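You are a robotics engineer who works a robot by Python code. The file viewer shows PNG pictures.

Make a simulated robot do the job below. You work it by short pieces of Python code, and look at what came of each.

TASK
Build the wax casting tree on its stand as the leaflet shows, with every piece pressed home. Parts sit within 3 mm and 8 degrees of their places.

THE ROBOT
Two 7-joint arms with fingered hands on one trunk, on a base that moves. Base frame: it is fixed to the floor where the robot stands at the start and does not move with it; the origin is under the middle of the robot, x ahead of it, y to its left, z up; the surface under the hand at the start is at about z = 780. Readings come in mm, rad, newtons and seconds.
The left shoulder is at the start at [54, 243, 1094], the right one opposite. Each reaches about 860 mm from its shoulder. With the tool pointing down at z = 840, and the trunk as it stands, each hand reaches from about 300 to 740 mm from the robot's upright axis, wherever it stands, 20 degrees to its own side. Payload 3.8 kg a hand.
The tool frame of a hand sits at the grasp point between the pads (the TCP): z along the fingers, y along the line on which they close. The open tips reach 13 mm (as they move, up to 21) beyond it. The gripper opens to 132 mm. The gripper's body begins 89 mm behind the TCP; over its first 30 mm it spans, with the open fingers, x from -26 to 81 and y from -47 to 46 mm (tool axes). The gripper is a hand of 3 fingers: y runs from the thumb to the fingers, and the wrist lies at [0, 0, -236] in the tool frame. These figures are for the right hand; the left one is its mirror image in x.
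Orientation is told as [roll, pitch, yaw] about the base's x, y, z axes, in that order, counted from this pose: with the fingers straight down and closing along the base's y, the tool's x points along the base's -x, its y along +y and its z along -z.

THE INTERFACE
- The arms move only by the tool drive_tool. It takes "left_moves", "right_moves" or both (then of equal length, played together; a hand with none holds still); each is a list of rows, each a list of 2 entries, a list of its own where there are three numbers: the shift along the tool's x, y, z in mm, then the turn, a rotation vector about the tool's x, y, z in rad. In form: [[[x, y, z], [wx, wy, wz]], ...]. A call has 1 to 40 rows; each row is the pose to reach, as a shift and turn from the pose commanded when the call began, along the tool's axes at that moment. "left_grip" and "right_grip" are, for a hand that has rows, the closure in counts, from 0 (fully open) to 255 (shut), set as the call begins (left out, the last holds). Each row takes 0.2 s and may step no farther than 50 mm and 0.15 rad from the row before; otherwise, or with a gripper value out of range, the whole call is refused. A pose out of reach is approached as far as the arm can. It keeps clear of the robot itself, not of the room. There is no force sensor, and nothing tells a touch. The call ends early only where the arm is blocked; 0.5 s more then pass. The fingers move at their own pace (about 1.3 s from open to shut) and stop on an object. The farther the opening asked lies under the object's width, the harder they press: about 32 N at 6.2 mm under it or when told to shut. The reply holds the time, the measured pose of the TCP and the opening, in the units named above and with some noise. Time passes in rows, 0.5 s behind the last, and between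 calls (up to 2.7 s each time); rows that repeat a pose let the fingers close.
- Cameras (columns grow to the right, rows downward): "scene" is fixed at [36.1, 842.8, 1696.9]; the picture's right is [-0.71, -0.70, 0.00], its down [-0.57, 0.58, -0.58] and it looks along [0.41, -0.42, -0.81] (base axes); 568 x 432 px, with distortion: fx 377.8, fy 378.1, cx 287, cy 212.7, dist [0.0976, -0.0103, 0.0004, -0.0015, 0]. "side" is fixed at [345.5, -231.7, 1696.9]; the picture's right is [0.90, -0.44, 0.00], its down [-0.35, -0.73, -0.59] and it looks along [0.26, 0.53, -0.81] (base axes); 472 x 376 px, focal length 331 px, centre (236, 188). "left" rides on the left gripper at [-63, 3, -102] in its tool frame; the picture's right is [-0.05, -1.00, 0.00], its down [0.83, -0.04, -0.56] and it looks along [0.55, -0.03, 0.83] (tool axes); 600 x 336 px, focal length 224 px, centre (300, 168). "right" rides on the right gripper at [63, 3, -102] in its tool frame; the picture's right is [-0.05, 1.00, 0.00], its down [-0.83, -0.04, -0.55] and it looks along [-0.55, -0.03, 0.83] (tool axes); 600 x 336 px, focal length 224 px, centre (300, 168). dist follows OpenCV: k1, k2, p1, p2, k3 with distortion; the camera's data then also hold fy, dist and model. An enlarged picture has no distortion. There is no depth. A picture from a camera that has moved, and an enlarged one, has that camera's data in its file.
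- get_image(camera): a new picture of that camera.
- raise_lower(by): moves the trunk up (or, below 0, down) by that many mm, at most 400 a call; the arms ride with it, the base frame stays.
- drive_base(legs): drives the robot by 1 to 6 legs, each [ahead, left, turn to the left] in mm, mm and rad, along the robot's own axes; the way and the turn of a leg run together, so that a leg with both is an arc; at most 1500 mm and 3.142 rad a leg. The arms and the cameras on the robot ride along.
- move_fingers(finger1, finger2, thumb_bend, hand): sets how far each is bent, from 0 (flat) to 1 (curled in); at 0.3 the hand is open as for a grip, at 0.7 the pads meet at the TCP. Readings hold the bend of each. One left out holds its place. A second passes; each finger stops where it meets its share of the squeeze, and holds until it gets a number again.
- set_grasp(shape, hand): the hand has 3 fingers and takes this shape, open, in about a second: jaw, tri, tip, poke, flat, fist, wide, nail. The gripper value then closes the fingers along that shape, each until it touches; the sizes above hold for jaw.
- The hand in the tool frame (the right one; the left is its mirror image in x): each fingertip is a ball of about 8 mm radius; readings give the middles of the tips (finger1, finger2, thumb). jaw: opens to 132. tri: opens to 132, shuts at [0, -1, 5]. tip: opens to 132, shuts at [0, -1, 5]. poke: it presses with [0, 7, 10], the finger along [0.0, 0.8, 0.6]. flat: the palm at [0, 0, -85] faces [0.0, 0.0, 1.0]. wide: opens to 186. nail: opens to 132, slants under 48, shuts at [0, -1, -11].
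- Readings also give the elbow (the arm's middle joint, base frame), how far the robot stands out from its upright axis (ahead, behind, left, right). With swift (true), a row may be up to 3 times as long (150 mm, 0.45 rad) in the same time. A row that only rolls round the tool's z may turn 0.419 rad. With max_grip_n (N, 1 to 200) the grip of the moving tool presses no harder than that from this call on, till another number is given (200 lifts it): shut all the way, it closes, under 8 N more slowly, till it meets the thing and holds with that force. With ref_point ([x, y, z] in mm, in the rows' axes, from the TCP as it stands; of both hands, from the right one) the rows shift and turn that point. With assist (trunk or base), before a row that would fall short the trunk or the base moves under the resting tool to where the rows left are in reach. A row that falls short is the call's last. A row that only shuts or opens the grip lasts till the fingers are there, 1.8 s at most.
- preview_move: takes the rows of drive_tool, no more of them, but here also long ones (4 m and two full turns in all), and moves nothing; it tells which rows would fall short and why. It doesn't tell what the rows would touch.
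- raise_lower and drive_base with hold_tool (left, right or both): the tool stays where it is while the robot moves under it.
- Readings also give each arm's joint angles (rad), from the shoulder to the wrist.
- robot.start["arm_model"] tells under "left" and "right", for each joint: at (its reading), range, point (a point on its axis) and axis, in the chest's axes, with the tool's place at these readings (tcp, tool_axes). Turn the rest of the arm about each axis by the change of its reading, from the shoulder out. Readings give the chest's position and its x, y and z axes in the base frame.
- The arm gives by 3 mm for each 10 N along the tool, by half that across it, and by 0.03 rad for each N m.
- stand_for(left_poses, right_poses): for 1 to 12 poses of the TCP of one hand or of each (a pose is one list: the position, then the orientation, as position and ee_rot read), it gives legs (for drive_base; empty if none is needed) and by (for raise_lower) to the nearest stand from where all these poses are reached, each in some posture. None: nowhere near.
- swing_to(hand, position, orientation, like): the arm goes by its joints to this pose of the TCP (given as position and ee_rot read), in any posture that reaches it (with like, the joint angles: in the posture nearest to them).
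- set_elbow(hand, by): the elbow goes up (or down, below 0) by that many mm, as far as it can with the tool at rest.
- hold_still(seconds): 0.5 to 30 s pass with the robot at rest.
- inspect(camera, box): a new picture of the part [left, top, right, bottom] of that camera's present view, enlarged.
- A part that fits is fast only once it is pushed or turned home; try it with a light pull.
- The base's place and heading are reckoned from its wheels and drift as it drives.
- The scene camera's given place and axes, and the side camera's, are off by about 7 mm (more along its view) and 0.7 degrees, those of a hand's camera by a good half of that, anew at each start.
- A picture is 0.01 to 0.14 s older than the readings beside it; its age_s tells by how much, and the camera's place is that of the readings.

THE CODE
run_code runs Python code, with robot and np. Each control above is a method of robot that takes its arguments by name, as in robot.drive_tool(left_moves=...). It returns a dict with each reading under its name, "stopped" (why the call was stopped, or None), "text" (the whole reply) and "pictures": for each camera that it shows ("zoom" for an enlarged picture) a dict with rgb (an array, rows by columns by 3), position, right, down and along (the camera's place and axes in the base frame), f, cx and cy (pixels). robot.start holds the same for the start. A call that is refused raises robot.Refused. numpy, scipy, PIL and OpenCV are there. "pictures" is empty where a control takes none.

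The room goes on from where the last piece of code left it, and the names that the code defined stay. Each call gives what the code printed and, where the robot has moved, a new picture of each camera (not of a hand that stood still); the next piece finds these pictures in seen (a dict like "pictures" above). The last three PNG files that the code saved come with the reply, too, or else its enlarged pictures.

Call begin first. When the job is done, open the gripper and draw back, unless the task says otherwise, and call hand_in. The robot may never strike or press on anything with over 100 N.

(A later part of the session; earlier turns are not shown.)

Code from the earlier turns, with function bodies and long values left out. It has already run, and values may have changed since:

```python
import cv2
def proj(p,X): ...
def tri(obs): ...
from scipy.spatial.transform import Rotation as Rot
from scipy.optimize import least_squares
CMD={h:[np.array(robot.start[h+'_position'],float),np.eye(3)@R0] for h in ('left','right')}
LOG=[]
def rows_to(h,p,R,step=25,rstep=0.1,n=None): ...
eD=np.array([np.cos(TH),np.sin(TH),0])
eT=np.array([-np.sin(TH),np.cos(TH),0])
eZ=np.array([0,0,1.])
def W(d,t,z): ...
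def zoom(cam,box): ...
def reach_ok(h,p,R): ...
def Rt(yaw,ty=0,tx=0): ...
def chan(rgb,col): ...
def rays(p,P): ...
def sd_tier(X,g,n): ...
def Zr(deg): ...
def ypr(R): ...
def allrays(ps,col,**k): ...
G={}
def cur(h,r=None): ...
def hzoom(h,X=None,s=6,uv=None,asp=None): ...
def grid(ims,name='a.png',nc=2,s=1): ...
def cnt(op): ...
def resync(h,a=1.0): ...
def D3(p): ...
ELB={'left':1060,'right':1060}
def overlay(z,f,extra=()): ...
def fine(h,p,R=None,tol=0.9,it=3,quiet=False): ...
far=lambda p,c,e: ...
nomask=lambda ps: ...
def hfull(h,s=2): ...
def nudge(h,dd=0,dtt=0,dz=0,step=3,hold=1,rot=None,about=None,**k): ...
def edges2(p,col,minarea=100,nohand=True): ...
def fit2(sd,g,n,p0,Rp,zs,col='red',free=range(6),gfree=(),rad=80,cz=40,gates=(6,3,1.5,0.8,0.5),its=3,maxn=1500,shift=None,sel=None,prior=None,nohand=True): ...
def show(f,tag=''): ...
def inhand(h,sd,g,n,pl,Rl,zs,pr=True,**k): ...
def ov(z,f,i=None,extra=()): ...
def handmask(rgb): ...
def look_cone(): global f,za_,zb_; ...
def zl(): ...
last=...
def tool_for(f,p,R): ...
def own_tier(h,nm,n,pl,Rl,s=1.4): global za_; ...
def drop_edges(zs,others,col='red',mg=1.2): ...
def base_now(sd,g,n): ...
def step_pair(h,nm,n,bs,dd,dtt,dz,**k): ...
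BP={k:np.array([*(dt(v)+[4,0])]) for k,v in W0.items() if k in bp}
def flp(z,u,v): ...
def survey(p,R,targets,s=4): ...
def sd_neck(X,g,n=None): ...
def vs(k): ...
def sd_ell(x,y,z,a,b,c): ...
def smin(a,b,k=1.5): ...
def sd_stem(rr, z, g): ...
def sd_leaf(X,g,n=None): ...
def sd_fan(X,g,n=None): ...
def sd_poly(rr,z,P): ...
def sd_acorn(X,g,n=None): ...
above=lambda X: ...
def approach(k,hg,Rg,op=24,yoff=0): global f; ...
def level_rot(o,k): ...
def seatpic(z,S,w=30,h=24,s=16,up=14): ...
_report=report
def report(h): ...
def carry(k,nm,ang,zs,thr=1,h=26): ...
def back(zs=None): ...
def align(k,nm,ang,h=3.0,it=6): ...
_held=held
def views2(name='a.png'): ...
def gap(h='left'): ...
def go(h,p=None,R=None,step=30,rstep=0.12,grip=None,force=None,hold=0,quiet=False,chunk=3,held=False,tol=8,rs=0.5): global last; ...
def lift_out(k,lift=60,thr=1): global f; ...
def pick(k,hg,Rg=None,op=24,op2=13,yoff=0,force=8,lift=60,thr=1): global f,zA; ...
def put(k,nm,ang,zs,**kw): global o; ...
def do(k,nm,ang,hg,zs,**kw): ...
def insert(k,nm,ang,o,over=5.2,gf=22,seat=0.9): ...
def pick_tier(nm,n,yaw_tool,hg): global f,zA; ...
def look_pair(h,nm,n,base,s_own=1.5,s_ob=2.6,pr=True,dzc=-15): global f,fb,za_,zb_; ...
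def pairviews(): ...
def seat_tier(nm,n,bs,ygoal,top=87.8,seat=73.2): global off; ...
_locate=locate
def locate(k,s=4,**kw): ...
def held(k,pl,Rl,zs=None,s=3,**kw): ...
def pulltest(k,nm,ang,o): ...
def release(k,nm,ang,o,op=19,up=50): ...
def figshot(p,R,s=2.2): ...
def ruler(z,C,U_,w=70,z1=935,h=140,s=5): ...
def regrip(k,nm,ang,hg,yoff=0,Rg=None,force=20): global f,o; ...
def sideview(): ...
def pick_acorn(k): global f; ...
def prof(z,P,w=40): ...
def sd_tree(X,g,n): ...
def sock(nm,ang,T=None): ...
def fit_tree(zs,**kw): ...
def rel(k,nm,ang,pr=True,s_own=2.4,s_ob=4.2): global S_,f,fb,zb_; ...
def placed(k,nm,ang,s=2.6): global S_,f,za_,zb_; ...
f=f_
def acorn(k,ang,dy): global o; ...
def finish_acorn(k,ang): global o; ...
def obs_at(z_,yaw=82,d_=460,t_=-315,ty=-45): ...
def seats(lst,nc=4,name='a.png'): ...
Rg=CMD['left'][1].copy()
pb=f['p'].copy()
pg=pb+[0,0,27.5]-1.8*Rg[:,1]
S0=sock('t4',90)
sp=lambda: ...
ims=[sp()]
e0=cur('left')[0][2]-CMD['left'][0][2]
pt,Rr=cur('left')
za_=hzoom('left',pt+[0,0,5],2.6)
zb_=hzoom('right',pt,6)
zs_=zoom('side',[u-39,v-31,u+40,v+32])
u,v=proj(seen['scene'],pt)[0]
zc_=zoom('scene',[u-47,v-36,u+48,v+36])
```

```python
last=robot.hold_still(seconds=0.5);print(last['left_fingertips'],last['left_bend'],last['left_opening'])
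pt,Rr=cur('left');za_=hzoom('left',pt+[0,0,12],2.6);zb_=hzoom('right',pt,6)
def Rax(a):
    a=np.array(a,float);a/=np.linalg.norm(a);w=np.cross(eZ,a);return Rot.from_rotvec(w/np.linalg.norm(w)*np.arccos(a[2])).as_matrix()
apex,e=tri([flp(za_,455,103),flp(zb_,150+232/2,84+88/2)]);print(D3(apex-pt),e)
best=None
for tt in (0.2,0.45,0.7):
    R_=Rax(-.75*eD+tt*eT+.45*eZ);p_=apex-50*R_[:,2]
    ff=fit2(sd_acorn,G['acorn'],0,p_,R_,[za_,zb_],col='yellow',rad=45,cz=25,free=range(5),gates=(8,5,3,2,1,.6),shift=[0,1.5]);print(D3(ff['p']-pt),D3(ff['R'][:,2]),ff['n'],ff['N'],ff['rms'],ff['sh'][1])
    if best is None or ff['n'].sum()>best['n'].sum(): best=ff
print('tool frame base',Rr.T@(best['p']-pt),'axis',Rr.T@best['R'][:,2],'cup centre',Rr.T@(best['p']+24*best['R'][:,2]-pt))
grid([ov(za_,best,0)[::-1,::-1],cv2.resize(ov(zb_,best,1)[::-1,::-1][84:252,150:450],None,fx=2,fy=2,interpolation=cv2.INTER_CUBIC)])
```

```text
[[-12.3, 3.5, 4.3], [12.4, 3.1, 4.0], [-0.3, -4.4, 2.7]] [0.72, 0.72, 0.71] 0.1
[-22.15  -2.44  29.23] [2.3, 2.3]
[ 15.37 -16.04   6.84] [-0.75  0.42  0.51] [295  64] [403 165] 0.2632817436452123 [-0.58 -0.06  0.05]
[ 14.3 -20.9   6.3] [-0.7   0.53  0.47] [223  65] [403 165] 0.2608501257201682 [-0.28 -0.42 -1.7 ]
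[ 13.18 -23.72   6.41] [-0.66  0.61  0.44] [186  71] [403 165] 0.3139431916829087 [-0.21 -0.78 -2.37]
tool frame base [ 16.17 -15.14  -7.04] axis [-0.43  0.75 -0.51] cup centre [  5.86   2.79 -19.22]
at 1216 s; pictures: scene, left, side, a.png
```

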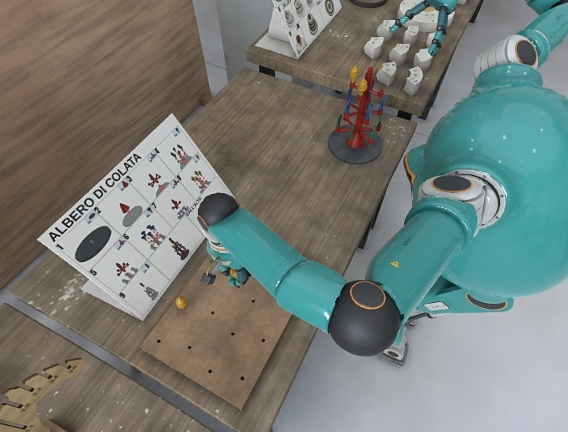

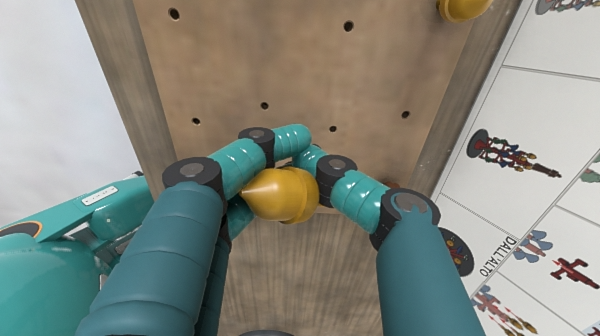

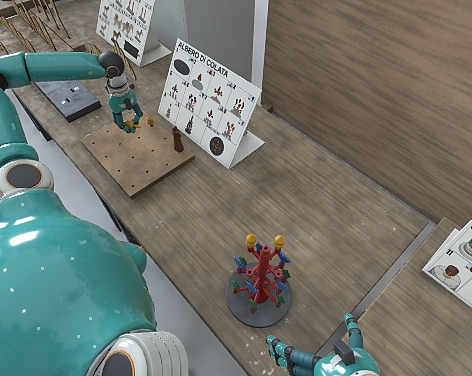

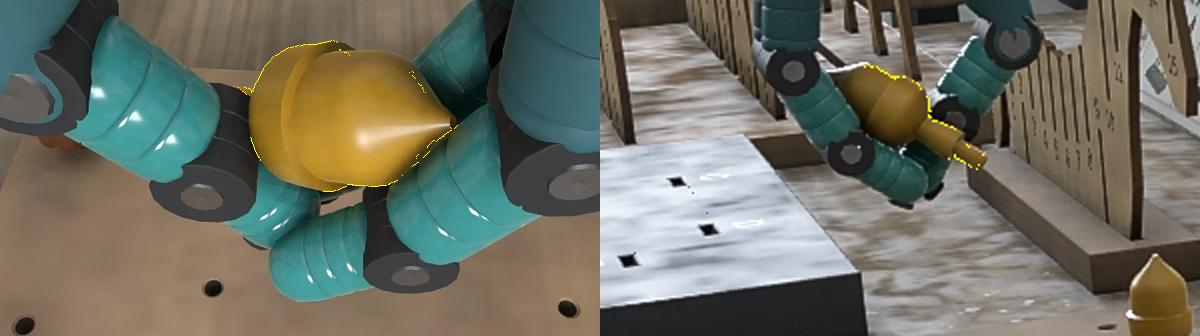

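```python
resync('left');p0=CMD['left'][0].copy();R_=CMD['left'][1]
n=36;s_=(1-np.cos(np.linspace(0,np.pi,n+1)[1:]))/2;dv=R_.T@np.array([0,0,820-p0[2]])
last=robot.drive_tool(left_moves=[[(dv*s).tolist(),[0,0,0]] for s in s_]);CMD['left'][0]=np.array([p0[0],p0[1],820.]);_report('left');print(last['stopped'])
pt,Rr=cur('left');za_=hzoom('left',pt+[0,0,12],2.2);zb_=hzoom('right',pt,6)
grid([za_['rgb'][::-1,::-1],cv2.resize(zb_['rgb'][::-1,::-1][84:252,150:450],None,fx=2,fy=2,interpolation=cv2.INTER_CUBIC)])
```

```text
l t 1223.2 dtz [563.5 519.2 821.7] err [2.1 1.2 1.7] mrad [-0.  0.  0.] open 0.1 elb [ 304.  592. 1184.] q [ 1.6  1.8 -1.6  1.8 -1.4  1.1  0.4]
None
at 1223 s; pictures: scene, left, side, a.png
```

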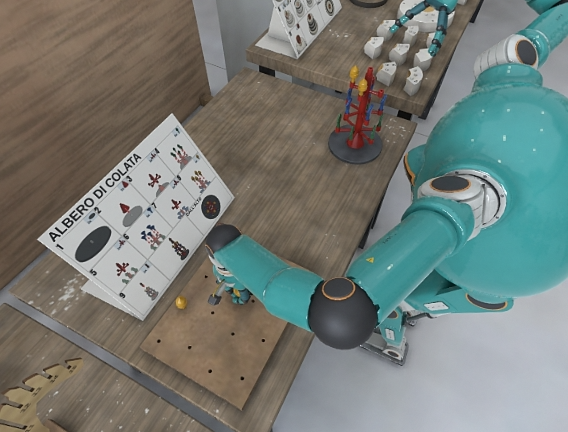

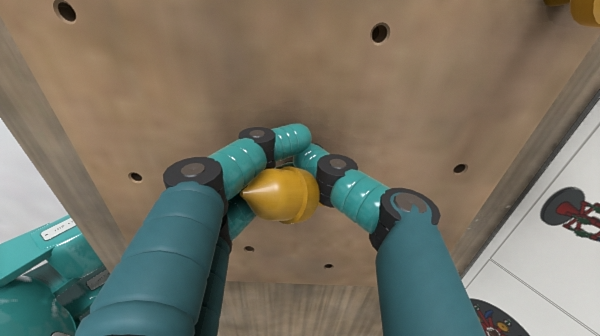

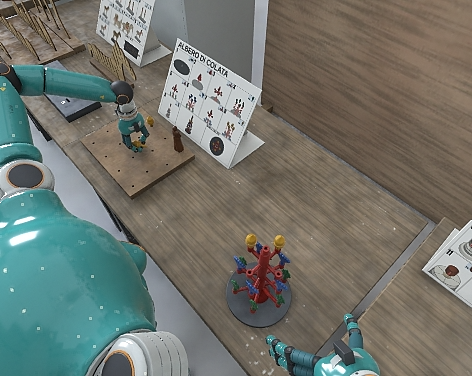

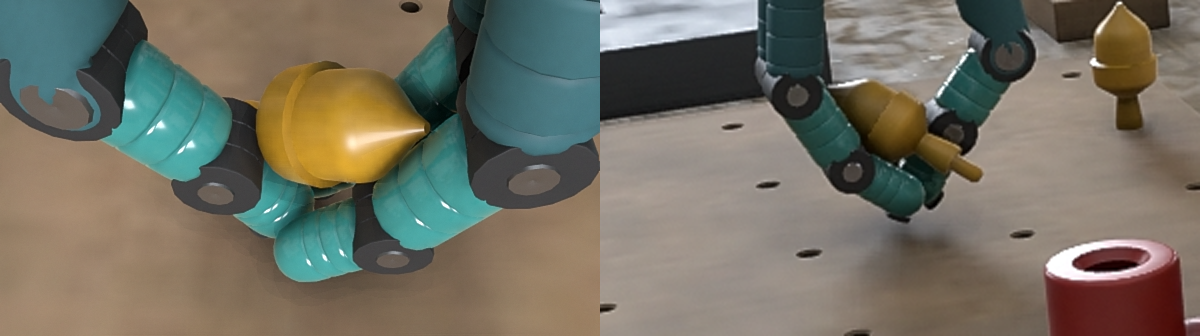

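```python
nudge('left',0,0,-3.8,step=1);_report('left');ims=[]
for op in (4,8,12,16,20,24):
    go('left',grip=cnt(op),hold=1,quiet=True)
    z=hzoom('left',cur('left')[0],2);ims.append(z['rgb'][::-1,::-1][:,100:500]);print(op,last['left_opening'],last['left_fingertips'])
grid(ims,nc=3)
```

```text
l t 1224.3 dtz [562.4 519.7 816.2] err [1.  1.7 0. ] mrad [-0.  0.  0.] open 0.1 elb [ 304.  592. 1185.] q [ 1.6  1.8 -1.6  1.8 -1.4  1.1  0.4]
4 5.2 [[-11.8, 8.9, 5.7], [12.1, 9.2, 4.0], [0.1, -9.7, 3.6]]
8 6.3 [[-12.7, 11.8, 5.5], [12.1, 11.0, 5.0], [0.0, -12.6, 4.4]]
12 9.4 [[-11.5, 14.1, 6.4], [12.2, 13.9, 5.2], [0.3, -14.9, 5.0]]
16 13.9 [[-11.6, 16.2, 6.1], [12.1, 16.0, 5.2], [0.2, -17.5, 4.4]]
20 19.2 [[-11.5, 17.1, 5.0], [11.5, 17.9, 4.8], [0.1, -18.8, 4.2]]
24 22.7 [[-12.4, 20.5, 5.8], [12.0, 19.3, 4.4], [0.3, -21.2, 3.5]]
at 1229 s; pictures: scene, left, side, a.png
```

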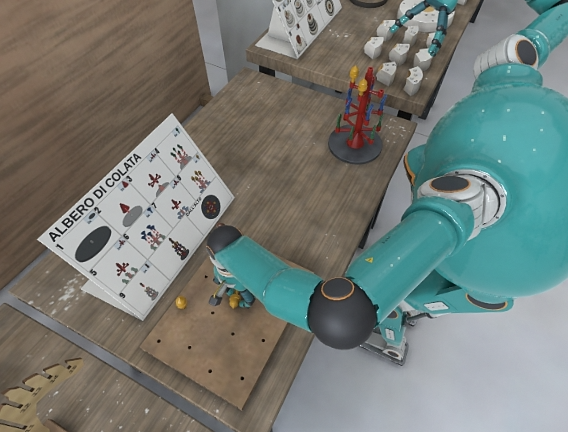

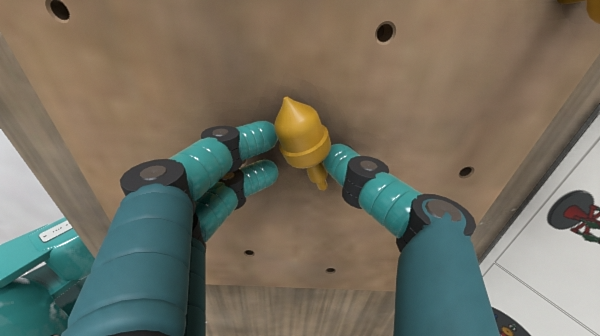

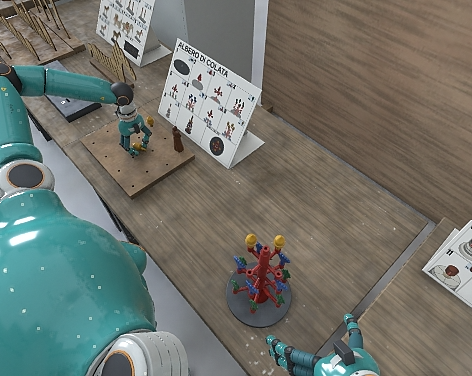

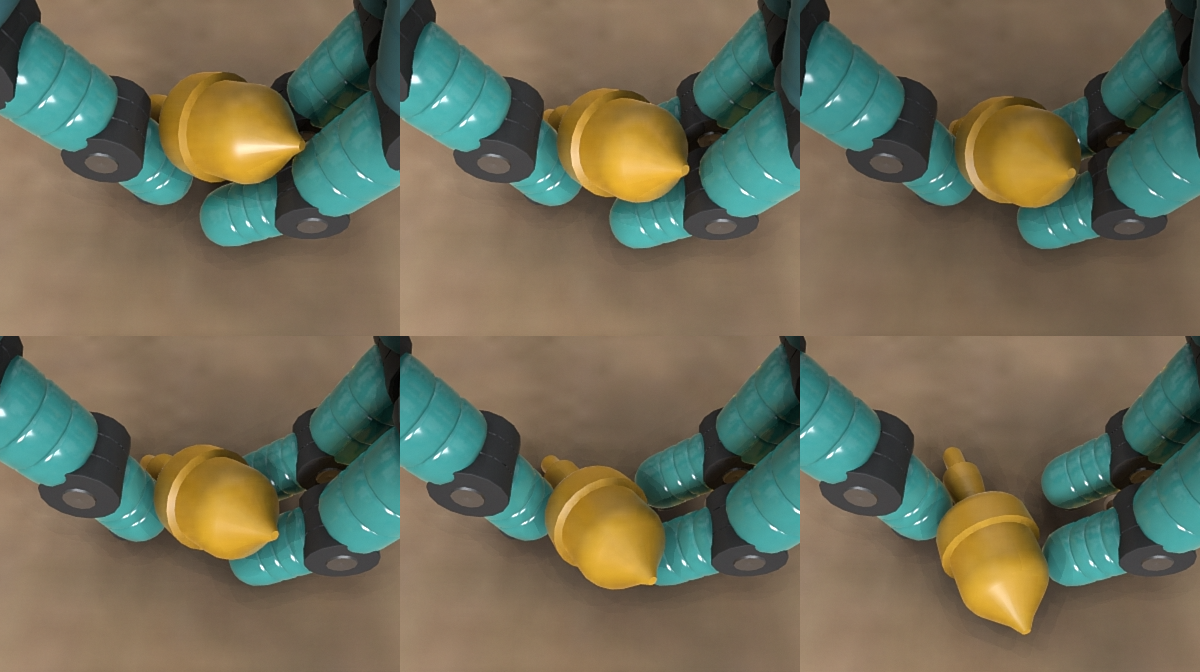

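```python
ims=[]
for op in (28,33,40):
    go('left',grip=cnt(op),hold=2,quiet=True)
    z=hzoom('left',cur('left')[0]+[0,5,0],2);ims.append(z['rgb'][::-1,::-1][:,100:500])
last=robot.hold_still(seconds=2)
pt,Rr=cur('left');za_=hzoom('left',pt+5*eT-5*eZ,2.2);zb_=hzoom('right',pt,6)
def fit_lying(zs,c0,az0,**kw):
    best=None
    for el in (-8,5,18):
      for daz in (-15,0,15):
        a=np.radians(az0+daz);e_=np.radians(el);R_=Rax(np.cos(e_)*(np.cos(a)*eD+np.sin(a)*eT)+np.sin(e_)*eZ)
        ff=fit2(sd_acorn,G['acorn'],0,c0-24*R_[:,2],R_,zs,col='yellow',rad=48,cz=24,free=range(5),gates=(8,4,2,1,.6),its=2,maxn=400,**kw)
        if best is None or ff['n'].sum()>best['n'].sum(): best=ff
    ax=D3(best['R'][:,2]);print('cup centre',D3(best['p']+24*best['R'][:,2]),'azimuth',np.degrees(np.arctan2(ax[1],ax[0])).round(1),'elev',np.degrees(np.arcsin(ax[2])).round(1),best['n'],best['N'],round(best['rms'],2))
    return best
fl=fit_lying([za_,zb_],pt+5*eT-2*eZ,110,shift=[0,1.5])
grid(ims+[ov(za_,fl,0)[::-1,::-1][:,100:500],cv2.resize(ov(zb_,fl,1)[::-1,::-1][84:252,200:400],None,fx=2,fy=2,interpolation=cv2.INTER_CUBIC)],nc=3)
```

```text
cup centre [564.81 529.05 813.81] azimuth 113.4 elev 9.3 [389  72] [400 127] 0.17
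at 1235 s; pictures: scene, left, side, a.png
```

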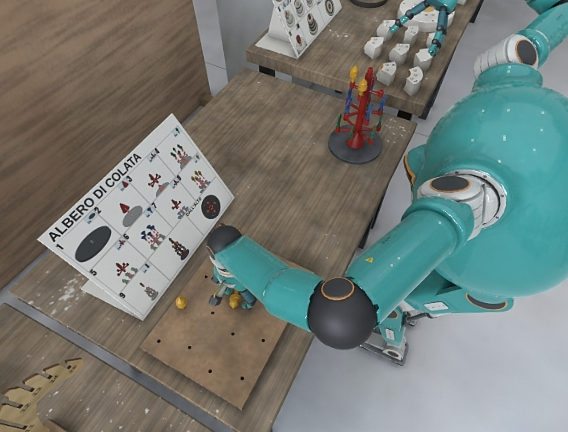

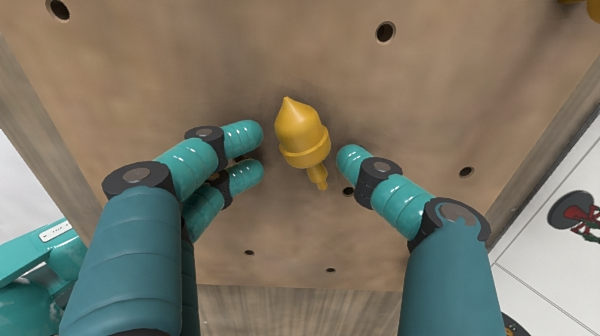

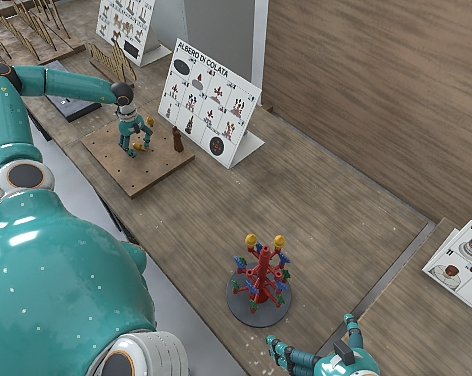

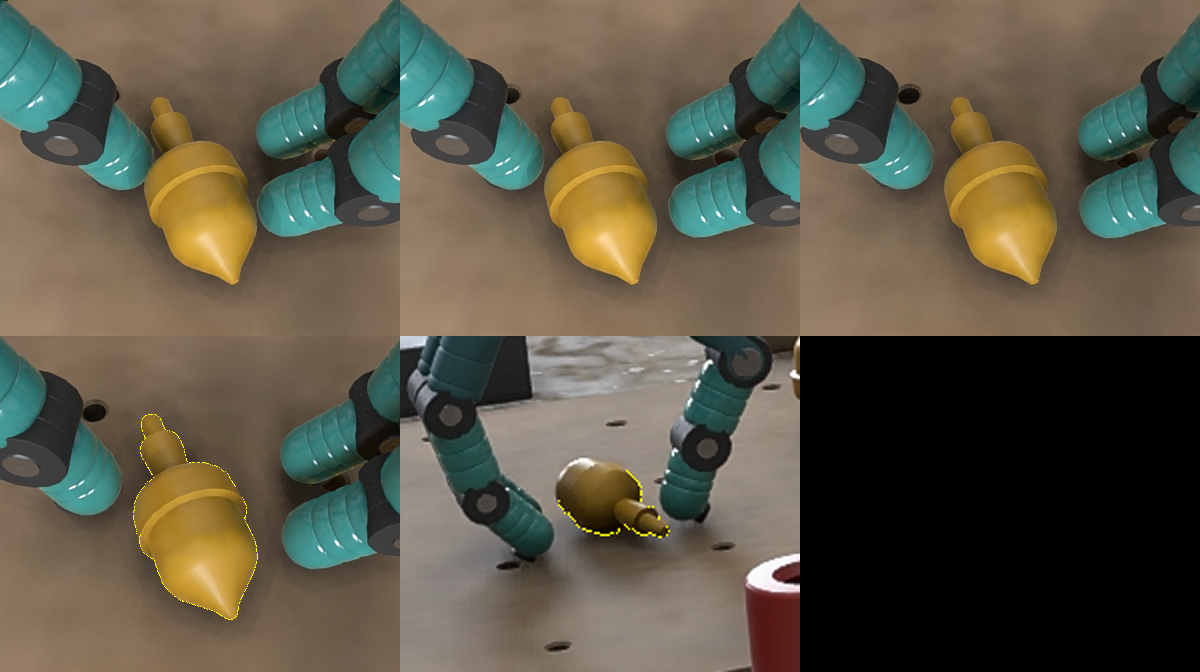

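```python
import inspect as _i
print(cur('left'))
print(fl)
print(G['acorn'] if 'acorn' in G else G.keys())
```

```text
(array([390.7, 658.5, 816.5]), array([[ 0.3 , -0.95, -0.01],
       [-0.95, -0.3 ,  0.01],
       [-0.01,  0.  , -1.  ]]))
{'p': array([405.34, 650.2 , 809.94]), 'R': array([[ 0.42,  0.65, -0.63],
       [ 0.17,  0.63,  0.76],
       [ 0.89, -0.43,  0.16]]), 'g': array([ 5.5 ,  4.  , 12.  ,  2.85, 11.4 ,  1.75,  1.1 ,  9.  , 14.5 , 12.5 , 19.5 , 12.9 , 27.3 , 11.  , 27.6 , 11.  , 37.  ,  9.7 , 40.4 ,  3.  ,
       47.5 ,  0.8 , 51.  ]), 'rms': np.float64(0.16686669654351505), 'n': array([389,  72]), 'N': array([400, 127]), 'X': array([[372.76, 686.14, 817.74],
       [372.24, 676.17, 814.51],
       [375.62, 688.43, 817.06],
       ...,
       [410.98, 643.39, 805.9 ],
       [411.7 , 642.68, 805.85],
       [412.63, 642.32, 805.28]], shape=(461, 3)), 'vi': array([0, 0, 0, 0, 0, 0, 0, 0, 0, 0, 0, 0, 0, 0, 0, 0, 0, 0, 0, 0, 0, 0, 0, 0, 0, 0, 0, 0, 0, 0, 0, 0, 0, 0, 0, 0, 0, 0, 0, 0, 0, 0, 0, 0, 0, 0, 0,
       0, 0, 0, 0, 0, 0, 0, 0, 0, 0, 0, 0, 0, 0, 0, 0, 0, 0, 0, 0, 0, 0, 0, 0, 0, 0, 0, 0, 0, 0, 0, 0, 0, 0, 0, 0, 0, 0, 0, 0, 0, 0, 0, 0, 0, 0, 0,
       0, 0, 0, 0, 0, 0, 0, 0, 0, 0, 0, 0, 0, 0, 0, 0, 0, 0, 0, 0, 0, 0, 0, 0, 0, 0, 0, 0, 0, 0, 0, 0, 0, 0, 0, 0, 0, 0, 0, 0, 0, 0, 0, 0, 0, 0, 0,
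       0, 0, 0, 0, 0, 0, 0, 0, 0, 0, 0, 0, 0, 0, 0, 0, 0, 0, 0, 0, 0, 0, 0, 0, 0, 0, 0, 0, 0, 0, 0, 0, 0, 0, 0, 0, 0, 0, 0, 0, 0, 0, 0, 0, 0, 0, 0,
       0, 0, 0, 0, 0, 0, 0, 0, 0, 0, 0, 0, 0, 0, 0, 0, 0, 0, 0, 0, 0, 0, 0, 0, 0, 0, 0, 0, 0, 0, 0, 0, 0, 0, 0, 0, 0, 0, 0, 0, 0, 0, 0, 0, 0, 0, 0,
       0, 0, 0, 0, 0, 0, 0, 0, 0, 0, 0, 0, 0, 0, 0, 0, 0, 0, 0, 0, 0, 0, 0, 0, 0, 0, 0, 0, 0, 0, 0, 0, 0, 0, 0, 0, 0, 0, 0, 0, 0, 0, 0, 0, 0, 0, 0,
       0, 0, 0, 0, 0, 0, 0, 0, 0, 0, 0, 0, 0, 0, 0, 0, 0, 0, 0, 0, 0, 0, 0, 0, 0, 0, 0, 0, 0, 0, 0, 0, 0, 0, 0, 0, 0, 0, 0, 0, 0, 0, 0, 0, 0, 0, 0,
       0, 0, 0, 0, 0, 0, 0, 0, 0, 0, 0, 0, 0, 0, 0, 0, 0, 0, 0, 0, 0, 0, 0, 0, 0, 0, 0, 0, 0, 0, 0, 0, 0, 0, 0, 0, 0, 0, 0, 0, 0, 0, 0, 0, 0, 0, 0,
       0, 0, 0, 0, 0, 0, 0, 0, 0, 0, 0, 0, 0, 1, 1, 1, 1, 1, 1, 1, 1, 1, 1, 1, 1, 1, 1, 1, 1, 1, 1, 1, 1, 1, 1, 1, 1, 1, 1, 1, 1, 1, 1, 1, 1, 1, 1,
       1, 1, 1, 1, 1, 1, 1, 1, 1, 1, 1, 1, 1, 1, 1, 1, 1, 1, 1, 1, 1, 1, 1, 1, 1, 1, 1, 1, 1, 1, 1, 1, 1, 1, 1, 1, 1, 1]), 'sh': array([[ 0.  ,  0.  ,  0.  ],
       [-2.  , -0.33,  0.6 ]]), 'sd': array([0.05, 0.11, 0.22, 0.41, 0.52])}
[ 5.5   4.   12.    2.85 11.4   1.75  1.1   9.   14.5  12.5  19.5  12.9  27.3  11.   27.6  11.   37.    9.7  40.4   3.   47.5   0.8  51.  ]
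at 1235 s; pictures: none, as the robot has not moved
```

```python
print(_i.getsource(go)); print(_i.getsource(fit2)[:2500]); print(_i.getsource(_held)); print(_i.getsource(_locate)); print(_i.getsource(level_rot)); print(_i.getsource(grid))
go('left',CMD['left'][0]+[0,0,45],step=10,hold=1,quiet=True)
_report('left')
z1=hzoom('left',fl['p']+24*fl['R'][:,2],3)
zf=hfull('left')
grid([z1['rgb'][::-1,::-1],zf['rgb'][::-1,::-1]])
```

```text
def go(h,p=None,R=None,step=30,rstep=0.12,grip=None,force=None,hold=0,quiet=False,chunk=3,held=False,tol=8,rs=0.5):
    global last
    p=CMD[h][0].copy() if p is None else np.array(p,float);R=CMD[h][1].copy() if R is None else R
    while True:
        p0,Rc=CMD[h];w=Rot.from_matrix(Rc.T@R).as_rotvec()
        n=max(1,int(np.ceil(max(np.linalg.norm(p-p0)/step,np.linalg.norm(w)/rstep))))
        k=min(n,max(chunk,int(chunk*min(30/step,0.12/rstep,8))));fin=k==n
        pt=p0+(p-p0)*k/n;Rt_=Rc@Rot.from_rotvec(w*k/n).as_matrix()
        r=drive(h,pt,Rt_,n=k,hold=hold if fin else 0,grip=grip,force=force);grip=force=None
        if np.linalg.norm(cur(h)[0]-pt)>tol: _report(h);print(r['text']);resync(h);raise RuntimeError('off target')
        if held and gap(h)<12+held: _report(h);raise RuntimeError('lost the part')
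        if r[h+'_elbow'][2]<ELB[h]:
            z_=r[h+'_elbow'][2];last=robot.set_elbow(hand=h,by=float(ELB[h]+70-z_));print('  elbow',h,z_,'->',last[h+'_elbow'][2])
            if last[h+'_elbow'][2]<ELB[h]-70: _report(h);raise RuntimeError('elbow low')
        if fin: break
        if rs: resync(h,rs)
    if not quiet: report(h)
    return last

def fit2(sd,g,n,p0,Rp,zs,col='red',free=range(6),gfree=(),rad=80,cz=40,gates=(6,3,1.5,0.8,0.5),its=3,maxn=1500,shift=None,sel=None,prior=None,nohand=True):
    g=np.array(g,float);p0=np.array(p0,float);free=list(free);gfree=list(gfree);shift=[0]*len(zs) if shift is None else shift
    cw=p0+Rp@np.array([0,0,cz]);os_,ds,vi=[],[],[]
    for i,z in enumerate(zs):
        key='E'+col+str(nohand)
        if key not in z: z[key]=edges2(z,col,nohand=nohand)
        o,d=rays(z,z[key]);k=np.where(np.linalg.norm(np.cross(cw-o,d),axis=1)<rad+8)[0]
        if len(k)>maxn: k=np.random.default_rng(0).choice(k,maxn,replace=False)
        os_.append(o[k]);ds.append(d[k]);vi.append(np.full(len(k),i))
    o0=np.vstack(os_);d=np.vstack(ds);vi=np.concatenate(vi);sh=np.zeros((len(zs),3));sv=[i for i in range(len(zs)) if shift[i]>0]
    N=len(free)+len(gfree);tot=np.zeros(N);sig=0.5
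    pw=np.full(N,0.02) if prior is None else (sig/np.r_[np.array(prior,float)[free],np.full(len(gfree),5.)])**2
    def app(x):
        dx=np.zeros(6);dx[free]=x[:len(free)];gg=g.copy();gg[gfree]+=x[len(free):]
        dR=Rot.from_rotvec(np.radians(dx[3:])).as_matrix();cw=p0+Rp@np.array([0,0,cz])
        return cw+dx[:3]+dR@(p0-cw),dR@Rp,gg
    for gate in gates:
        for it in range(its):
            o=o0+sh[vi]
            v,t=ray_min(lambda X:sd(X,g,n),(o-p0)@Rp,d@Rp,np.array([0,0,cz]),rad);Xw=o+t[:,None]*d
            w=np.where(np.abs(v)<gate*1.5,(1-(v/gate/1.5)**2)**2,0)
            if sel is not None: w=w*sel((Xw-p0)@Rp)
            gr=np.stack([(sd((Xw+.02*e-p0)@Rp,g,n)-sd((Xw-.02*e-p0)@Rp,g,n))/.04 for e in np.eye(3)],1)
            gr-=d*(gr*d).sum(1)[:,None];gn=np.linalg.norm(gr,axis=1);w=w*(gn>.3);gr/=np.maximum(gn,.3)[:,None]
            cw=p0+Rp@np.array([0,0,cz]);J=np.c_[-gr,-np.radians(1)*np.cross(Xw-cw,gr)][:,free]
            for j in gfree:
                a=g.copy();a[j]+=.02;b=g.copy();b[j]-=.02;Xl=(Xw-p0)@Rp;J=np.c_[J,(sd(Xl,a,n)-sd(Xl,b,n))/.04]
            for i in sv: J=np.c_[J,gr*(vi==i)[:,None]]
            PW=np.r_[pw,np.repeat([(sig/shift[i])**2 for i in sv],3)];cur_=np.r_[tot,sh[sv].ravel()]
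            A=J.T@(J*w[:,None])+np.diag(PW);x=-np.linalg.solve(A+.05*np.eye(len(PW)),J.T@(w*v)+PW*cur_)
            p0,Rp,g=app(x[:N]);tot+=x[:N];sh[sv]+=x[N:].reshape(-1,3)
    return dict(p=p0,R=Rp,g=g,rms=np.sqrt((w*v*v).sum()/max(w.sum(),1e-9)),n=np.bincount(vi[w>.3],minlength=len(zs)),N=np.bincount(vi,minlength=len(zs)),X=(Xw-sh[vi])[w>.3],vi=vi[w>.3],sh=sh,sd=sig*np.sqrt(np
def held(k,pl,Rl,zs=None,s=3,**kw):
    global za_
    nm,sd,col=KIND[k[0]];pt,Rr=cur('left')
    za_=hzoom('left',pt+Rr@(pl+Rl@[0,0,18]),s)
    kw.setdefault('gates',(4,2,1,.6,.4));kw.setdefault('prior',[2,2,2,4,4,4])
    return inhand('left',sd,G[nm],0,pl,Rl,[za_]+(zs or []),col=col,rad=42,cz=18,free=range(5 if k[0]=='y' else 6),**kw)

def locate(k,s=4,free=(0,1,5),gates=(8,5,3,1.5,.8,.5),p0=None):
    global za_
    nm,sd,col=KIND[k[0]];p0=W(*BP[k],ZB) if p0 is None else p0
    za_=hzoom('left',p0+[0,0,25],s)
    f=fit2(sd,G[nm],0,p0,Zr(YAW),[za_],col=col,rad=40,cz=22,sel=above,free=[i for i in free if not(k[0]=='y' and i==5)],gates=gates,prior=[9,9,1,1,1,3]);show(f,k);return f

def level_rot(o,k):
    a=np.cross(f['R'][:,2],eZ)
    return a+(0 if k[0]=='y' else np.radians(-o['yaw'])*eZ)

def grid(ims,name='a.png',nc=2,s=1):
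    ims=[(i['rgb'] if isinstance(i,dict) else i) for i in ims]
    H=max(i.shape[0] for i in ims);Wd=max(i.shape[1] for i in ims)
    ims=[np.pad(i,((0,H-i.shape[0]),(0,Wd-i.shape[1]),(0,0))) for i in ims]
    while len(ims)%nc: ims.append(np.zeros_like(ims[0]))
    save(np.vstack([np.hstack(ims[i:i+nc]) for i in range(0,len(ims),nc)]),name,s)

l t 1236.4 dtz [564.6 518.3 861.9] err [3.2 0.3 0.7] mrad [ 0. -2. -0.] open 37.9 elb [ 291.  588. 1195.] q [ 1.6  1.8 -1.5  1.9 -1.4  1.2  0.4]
at 1236 s; pictures: scene, left, side
```

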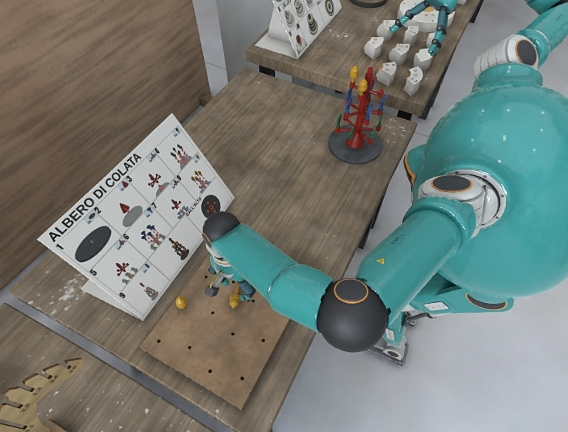

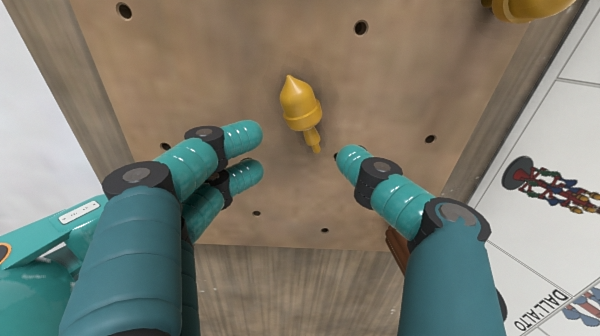

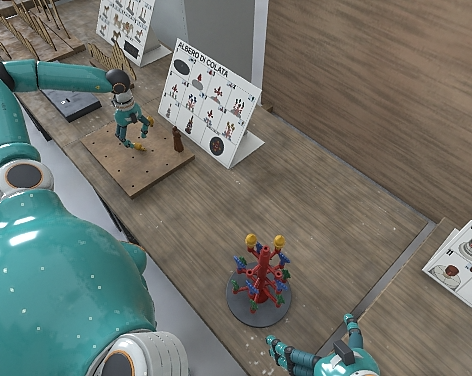

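```python
print(last['left_fingertips'])
c0=fl['p']+24*fl['R'][:,2]
Rp_=Rt(130.4,23)
pp=c0+[0,0,50]
print(reach_ok('left',pp,Rp_), reach_ok('left',c0+[0,0,3],Rp_))
go('left',pp+[0,0,10],Rt(130.4,0),hold=1,quiet=True)
z2=hzoom('left',c0,4)
go('left',pp,Rp_,hold=1,quiet=True);_report('left')
z3=hzoom('left',c0,4)
fl2=fit_lying([z3,z2,z1],c0,113,shift=[0,.5,.5]);print(fl2['sh'])
grid([ov(z,fl2,i)[::-1,::-1] for i,z in enumerate([z3,z2,z1])])
```

```text
[[-11.7, 26.7, 6.5], [11.9, 27.8, 5.1], [0.7, -29.7, 3.0]]
True True
l t 1239.9 dtz [564.5 527.8 863.6] err [-0.3 -1.2 -0.2] mrad [-2. -3. -1.] open 37.9 elb [ 255.  594. 1206.] q [ 1.5  1.9 -1.6  1.7 -0.8  1.   0.2]
cup centre [563.73 528.18 814.5 ] azimuth 113.9 elev 9.0 [399 380 327] [400 400 400] 0.15
[[ 0.    0.    0.  ]
 [-0.51 -0.26 -1.  ]
 [-1.92 -0.87 -0.53]]
at 1240 s; pictures: scene, left, side, a.png
```

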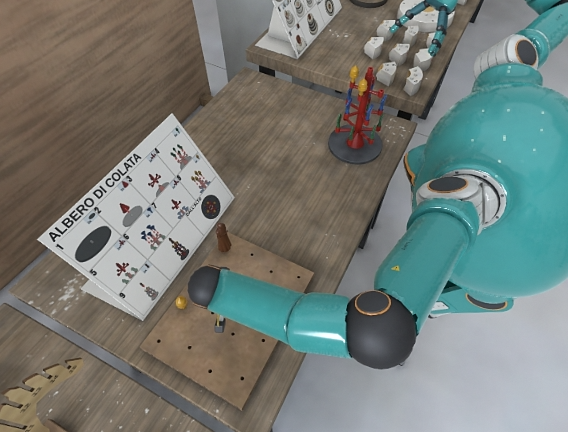

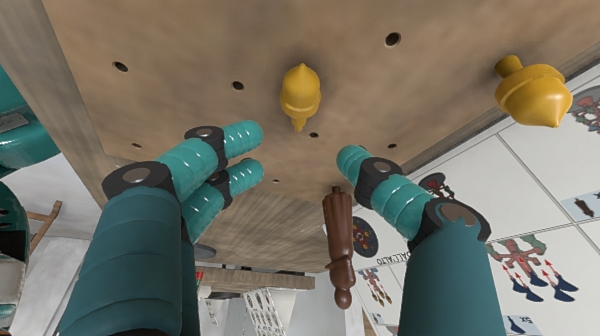

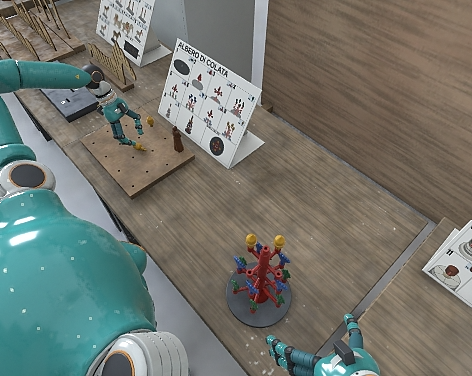

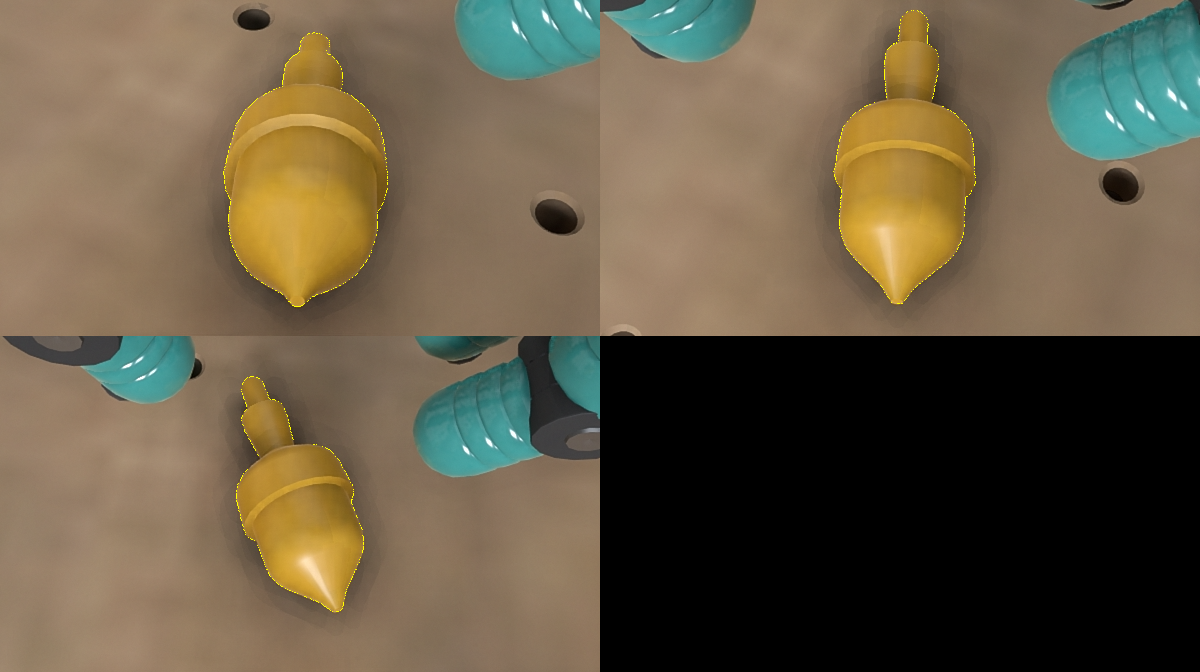

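```python
print(ELB)
print([ (j['range']) for j in robot.start['arm_model']['left']['joints']] if 'joints' in robot.start['arm_model']['left'] else robot.start['arm_model']['left'])
for hole in ['y4','g2','y2','g5']:
    for yaw in (17,47,77,107):
        p_=W(*BP[hole],830);R_=Rt(yaw,-63)
        r=robot.preview_move(left_moves=rows_to('left',p_,R_,n=20))
        print(hole,yaw,'every row is in reach' in r['text'],r['text'][:150].replace('\n',' | '))
```

```text
{'left': 1060, 'right': 1060}
{'at': [0.13404, 1.77308, 1.05208, 2.23437, -0.90321, 2.00992, -0.58503], 'range': [[-1.15192, 2.96706], [-0.40143, 2.56563], [-2.56563, 2.56563], [0.03491, 2.51327], [-2.86234, 2.86234], [-2.00713, 2.00713], [-3.00197, 3.00197]], 'point': [[20.0, 173.9, 0.0], [22.7, 242.9, 0.2], [24.0, 337.6, 19.7], [38.1, 552.9, 92.0], [72.6, 500.4, 169.4], [130.9, 347.8, 288.8], [153.0, 347.8, 238.4]], 'axis': [[0.0, -0.9553, -0.2955], [0.991, -0.0395, 0.1277], [-0.013, -0.9794, -0.2017], [0.9266, 0.064, -0.3706], [-0.2881, 0.7543, -0.59], [0.7636, 0.5527, 0.3339], [-0.4006, 0.0, 0.9163]], 'slides': [False, False, False, False, False, False, False], 'tcp': [225.6, 347.8, 72.3], 'tool_axes': [[-0.9163, -0.0006, -0.4006], [-0.0005, 1.0, -0.0002], [0.4006, 0.0, -0.9163]]}
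y4 17 True every row is in reach | left fingertips at the last pose, as now bent (base frame): [[410.0, 755.0, 838.0], [399.0, 751.0, 817.0], [420.0, 698.0, 828.0]
y4 47 False left hand would fall short: row 18, 19, 20 (row 18: joint 5 at its end (1 is at the shoulder); short by 3.0 mm and 0.07 rad; another posture of the ar
y4 77 True every row is in reach | left fingertips at the last pose, as now bent (base frame): [[383.0, 742.0, 838.0], [380.0, 730.0, 817.0], [437.0, 722.0, 828.0]
y4 107 True every row is in reach | left fingertips at the last pose, as now bent (base frame): [[378.0, 727.0, 838.0], [381.0, 716.0, 817.0], [434.0, 737.0, 828.0]
g2 17 True every row is in reach | left fingertips at the last pose, as now bent (base frame): [[435.0, 669.0, 838.0], [424.0, 665.0, 817.0], [445.0, 612.0, 829.0]
g2 47 False left hand would fall short: row 18, 19, 20 (row 18: joint 2, 5 at its end (1 is at the shoulder); short by 2.0 mm and 0.052 rad; another posture of th
g2 77 True every row is in reach | left fingertips at the last pose, as now bent (base frame): [[408.0, 656.0, 838.0], [406.0, 644.0, 817.0], [462.0, 636.0, 828.0]
g2 107 True every row is in reach | left fingertips at the last pose, as now bent (base frame): [[403.0, 641.0, 838.0], [407.0, 630.0, 817.0], [460.0, 651.0, 828.0]
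y2 17 True every row is in reach | left fingertips at the last pose, as now bent (base frame): [[361.0, 668.0, 838.0], [350.0, 664.0, 817.0], [371.0, 611.0, 828.0]
y2 47 False left hand would fall short: row 17, 18, 19, 20 (row 17: joint 4, 5 at its end (1 is at the shoulder); short by 3.0 mm and 0.122 rad; another posture o
y2 77 True every row is in reach | left fingertips at the last pose, as now bent (base frame): [[334.0, 654.0, 838.0], [332.0, 643.0, 817.0], [388.0, 635.0, 828.0]
y2 107 True every row is in reach | left fingertips at the last pose, as now bent (base frame): [[329.0, 640.0, 838.0], [333.0, 628.0, 817.0], [386.0, 649.0, 828.0]
g5 17 True every row is in reach | left fingertips at the last pose, as now bent (base frame): [[383.0, 839.0, 838.0], [371.0, 836.0, 817.0], [392.0, 783.0, 828.0]
g5 47 False left hand would fall short: row 17, 18, 19, 20 (row 17: joint 5 at its end (1 is at the shoulder); short by 8.0 mm and 0.087 rad; another posture of t
g5 77 True every row is in reach | left fingertips at the last pose, as now bent (base frame): [[356.0, 826.0, 838.0], [353.0, 815.0, 817.0], [410.0, 806.0, 828.0]
g5 107 True every row is in reach | left fingertips at the last pose, as now bent (base frame): [[351.0, 812.0, 838.0], [354.0, 800.0, 817.0], [407.0, 821.0, 828.0]
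at 1240 s; pictures: scene, side
```

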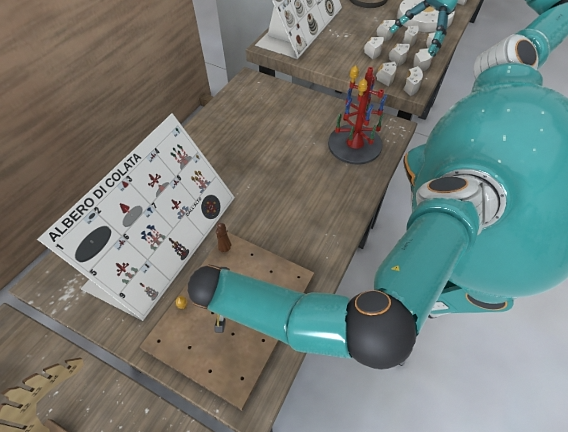

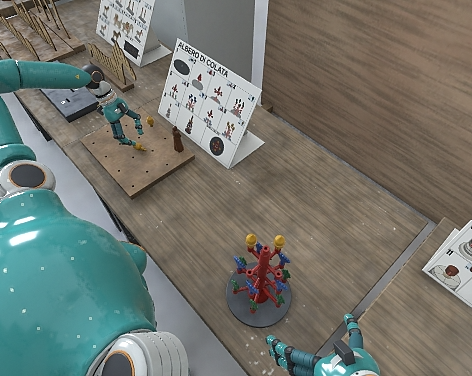

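```python
go('left',W(560,540,900),Rt(130.4,18),quiet=True)
n0=len(LOG)
go('left',W(580,570,890),Rt(17,-63),rstep=0.1,chunk=2,quiet=True,hold=1)
for l in LOG[n0:]: print(D3(l[3]).round(),np.round(l[5],2),D3(np.array(l[6])).round(),l[7])
_report('left')
```

```text
[563. 543. 900.] [ 1.53  2.   -1.44  1.81 -1.1   1.05  0.3 ] [ 235.  595. 1219.] 1241.7
[564. 544. 897.] [ 1.52  2.03 -1.43  1.9  -1.24  0.99  0.26] [ 227.  594. 1219.] 1242.6
[566. 548. 898.] [ 1.59  2.06 -1.5   1.99 -1.4   0.93  0.22] [ 220.  595. 1221.] 1243.5
[567. 549. 896.] [ 1.57  2.1  -1.5   2.07 -1.56  0.85  0.19] [ 209.  594. 1224.] 1244.2
[568. 552. 896.] [ 1.53  2.13 -1.51  2.15 -1.74  0.75  0.18] [ 199.  594. 1233.] 1244.9
[569. 554. 896.] [ 1.5   2.16 -1.54  2.22 -1.97  0.65  0.19] [ 186.  589. 1233.] 1245.8
[572. 559. 894.] [ 1.48  2.19 -1.59  2.25 -2.24  0.56  0.24] [ 181.  584. 1236.] 1247.1
[575. 562. 894.] [ 1.55  2.2  -1.74  2.27 -2.55  0.48  0.29] [ 175.  586. 1232.] 1248.1
[576. 565. 892.] [ 1.72  2.23 -1.96  2.27 -2.87  0.43  0.34] [ 160.  593. 1217.] 1248.9
[577. 568. 891.] [ 2.2   2.35 -2.4   2.22 -2.88  0.36 -0.04] [ 126.  593. 1162.] 1250.3
[579. 567. 890.] [ 2.38  2.47 -2.53  2.16 -2.88  0.26 -0.35] [ 103.  586. 1128.] 1251.2
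[580. 570. 889.] [ 2.41  2.5  -2.57  2.12 -2.88  0.17 -0.47] [  94.  582. 1114.] 1251.9
l t 1251.9 dtz [580.2 570.2 889.4] err [ 0.2  0.2 -0.6] mrad [-0. -0.  0.] open 37.9 elb [  94.  582. 1114.] q [ 2.4  2.5 -2.6  2.1 -2.9  0.2 -0.5]
at 1252 s; pictures: scene, left, side
```

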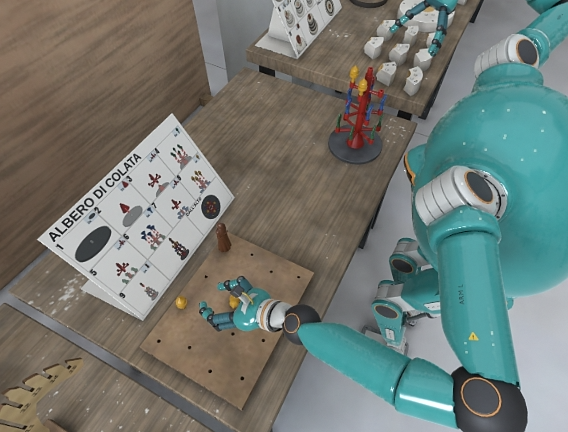

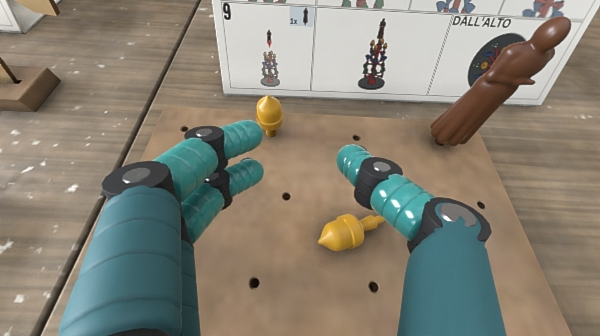

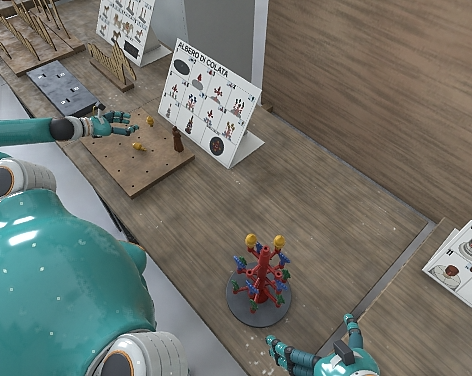

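```python
n0=len(LOG)
go('left',W(560,540,900),Rt(130.4,18),rstep=0.1,chunk=2,quiet=True)
_report('left')
n0=len(LOG)
p_,R_=W(530,590,890),Rt(110,-63)
print(reach_ok('left',p_,R_))
go('left',p_,R_,rstep=0.1,chunk=2,quiet=True,hold=1)
for l in LOG[n0:]: print(D3(l[3]).round(),np.round(l[5],2),D3(np.array(l[6])).round(),l[7])
_report('left');print(reach_ok('left',W(*BP['g3'],825),R_))
```

```text
l t 1263.0 dtz [561.  542.  898.5] err [ 1.   2.  -1.5] mrad [-1. -2. -0.] open 38.0 elb [ 242.  596. 1203.] q [ 2.1  2.  -2.   1.7 -1.   1.1  0.4]
True
[556. 547. 901.] [ 2.12  1.96 -1.97  1.8  -1.26  1.21  0.52] [ 247.  597. 1207.] 1263.7
[552. 553. 898.] [ 2.11  1.92 -1.94  1.87 -1.45  1.29  0.65] [ 260.  595. 1211.] 1264.5
[549. 560. 897.] [ 2.09  1.87 -1.92  1.95 -1.62  1.38  0.77] [ 280.  591. 1213.] 1265.5
[543. 568. 896.] [ 2.06  1.81 -1.92  2.01 -1.78  1.49  0.86] [ 298.  588. 1208.] 1266.3
[540. 573. 895.] [ 2.03  1.73 -1.94  2.06 -1.91  1.6   0.96] [ 323.  580. 1209.] 1267.1
[536. 581. 893.] [ 1.99  1.64 -1.98  2.08 -2.03  1.71  1.03] [ 347.  569. 1203.] 1267.9
[532. 586. 890.] [ 1.98  1.54 -2.08  2.09 -2.12  1.82  1.11] [ 376.  555. 1192.] 1268.7
[528. 590. 889.] [ 1.95  1.49 -2.1   2.09 -2.18  1.88  1.14] [ 387.  550. 1188.] 1269.5
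l t 1269.5 dtz [527.7 589.8 889.4] err [-2.3 -0.2 -0.6] mrad [ 5.  2. -3.] open 38.0 elb [ 387.  550. 1188.] q [ 2.   1.5 -2.1  2.1 -2.2  1.9  1.1]
True
at 1270 s; pictures: scene, left, side
```

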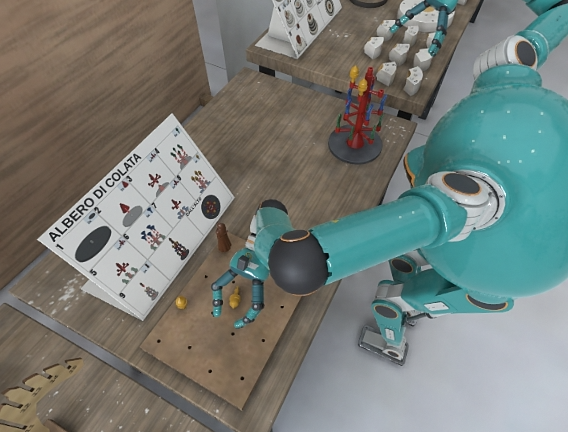

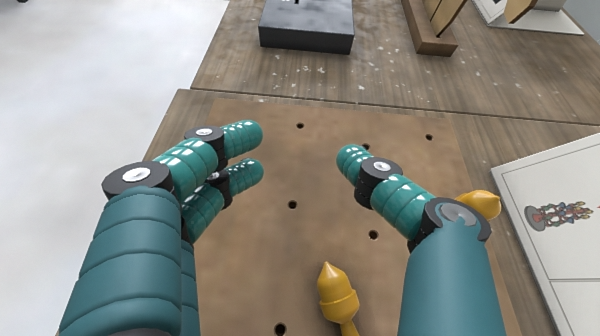

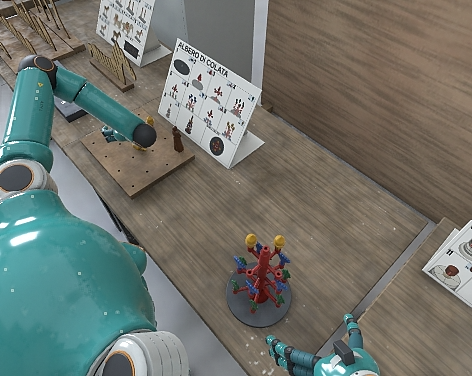

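```python
def hole_at(X0,s=6,z=None,zpl=801.0):
    z=z or hzoom('left',X0,s);u,v=proj(z,X0)[0]
    g=cv2.GaussianBlur(z['rgb'].astype(np.float32).sum(2)/3,(0,0),1.0)
    rpx=z['f']/np.linalg.norm(X0-z['position'])
    yy,xx=np.mgrid[:g.shape[0],:g.shape[1]];dd=np.hypot(xx-u,yy-v)/rpx
    rgb=z['rgb'].astype(int);brd=(dd<12)&(rgb[...,0]>rgb[...,2])&(chan(z['rgb'],'yellow')<0)
    bg=np.median(g[brd]);m=((g<0.66*bg)&(dd<9)&(rgb[...,0]>=rgb[...,2]-6)).astype(np.uint8)
    cs,_=cv2.findContours(m,cv2.RETR_EXTERNAL,cv2.CHAIN_APPROX_NONE);c=max(cs,key=cv2.contourArea)[:,0,:]+.5
    o_,d_=rays(z,c);P=o_+d_*((zpl-o_[:,2])/d_[:,2])[:,None]
    s_=least_squares(lambda x:np.hypot(P[:,0]-x[0],P[:,1]-x[1])-x[2],[*P[:,:2].mean(0),3],loss='cauchy',f_scale=.15)
    return np.r_[s_.x[:2],zpl],s_.x[2],np.median(abs(s_.fun)),z,P
RF=Rt(92,-63)
go('left',W(526,595,885),RF,rstep=0.1,chunk=2,quiet=True,hold=1);_report('left');print(reach_ok('left',W(*BP['g3'],822),RF))
hc,hr,he,zh,P=hole_at(W(*BP['g3'],801));print(D3(hc),hr,he)
grid([overlay(zh,dict(X=P),[hc])])
go('left',W(560,540,900),Rt(130.4,18),rstep=0.1,chunk=2,quiet=True,grip=cnt(60));_report('left');print(last['left_fingertips'])
```

```text
l t 1271.1 dtz [526.  597.5 885. ] err [0.  2.5 0. ] mrad [ 0. -1. -1.] open 38.0 elb [ 344.  574. 1189.] q [ 1.9  1.6 -2.2  2.3 -2.5  1.8  1. ]
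True
[526.23 599.74 801.  ] 3.9420074938326013 0.12955321502355188
l t 1277.9 dtz [560.5 540.5 900.1] err [0.5 0.5 0.1] mrad [2. 1. 2.] open 59.4 elb [ 241.  597. 1203.] q [ 2.   2.  -1.9  1.7 -1.   1.2  0.4]
[[-11.7, 38.1, 5.8], [10.8, 38.0, 5.2], [-0.5, -39.0, 3.5]]
at 1278 s; pictures: scene, left, side, a.png
```

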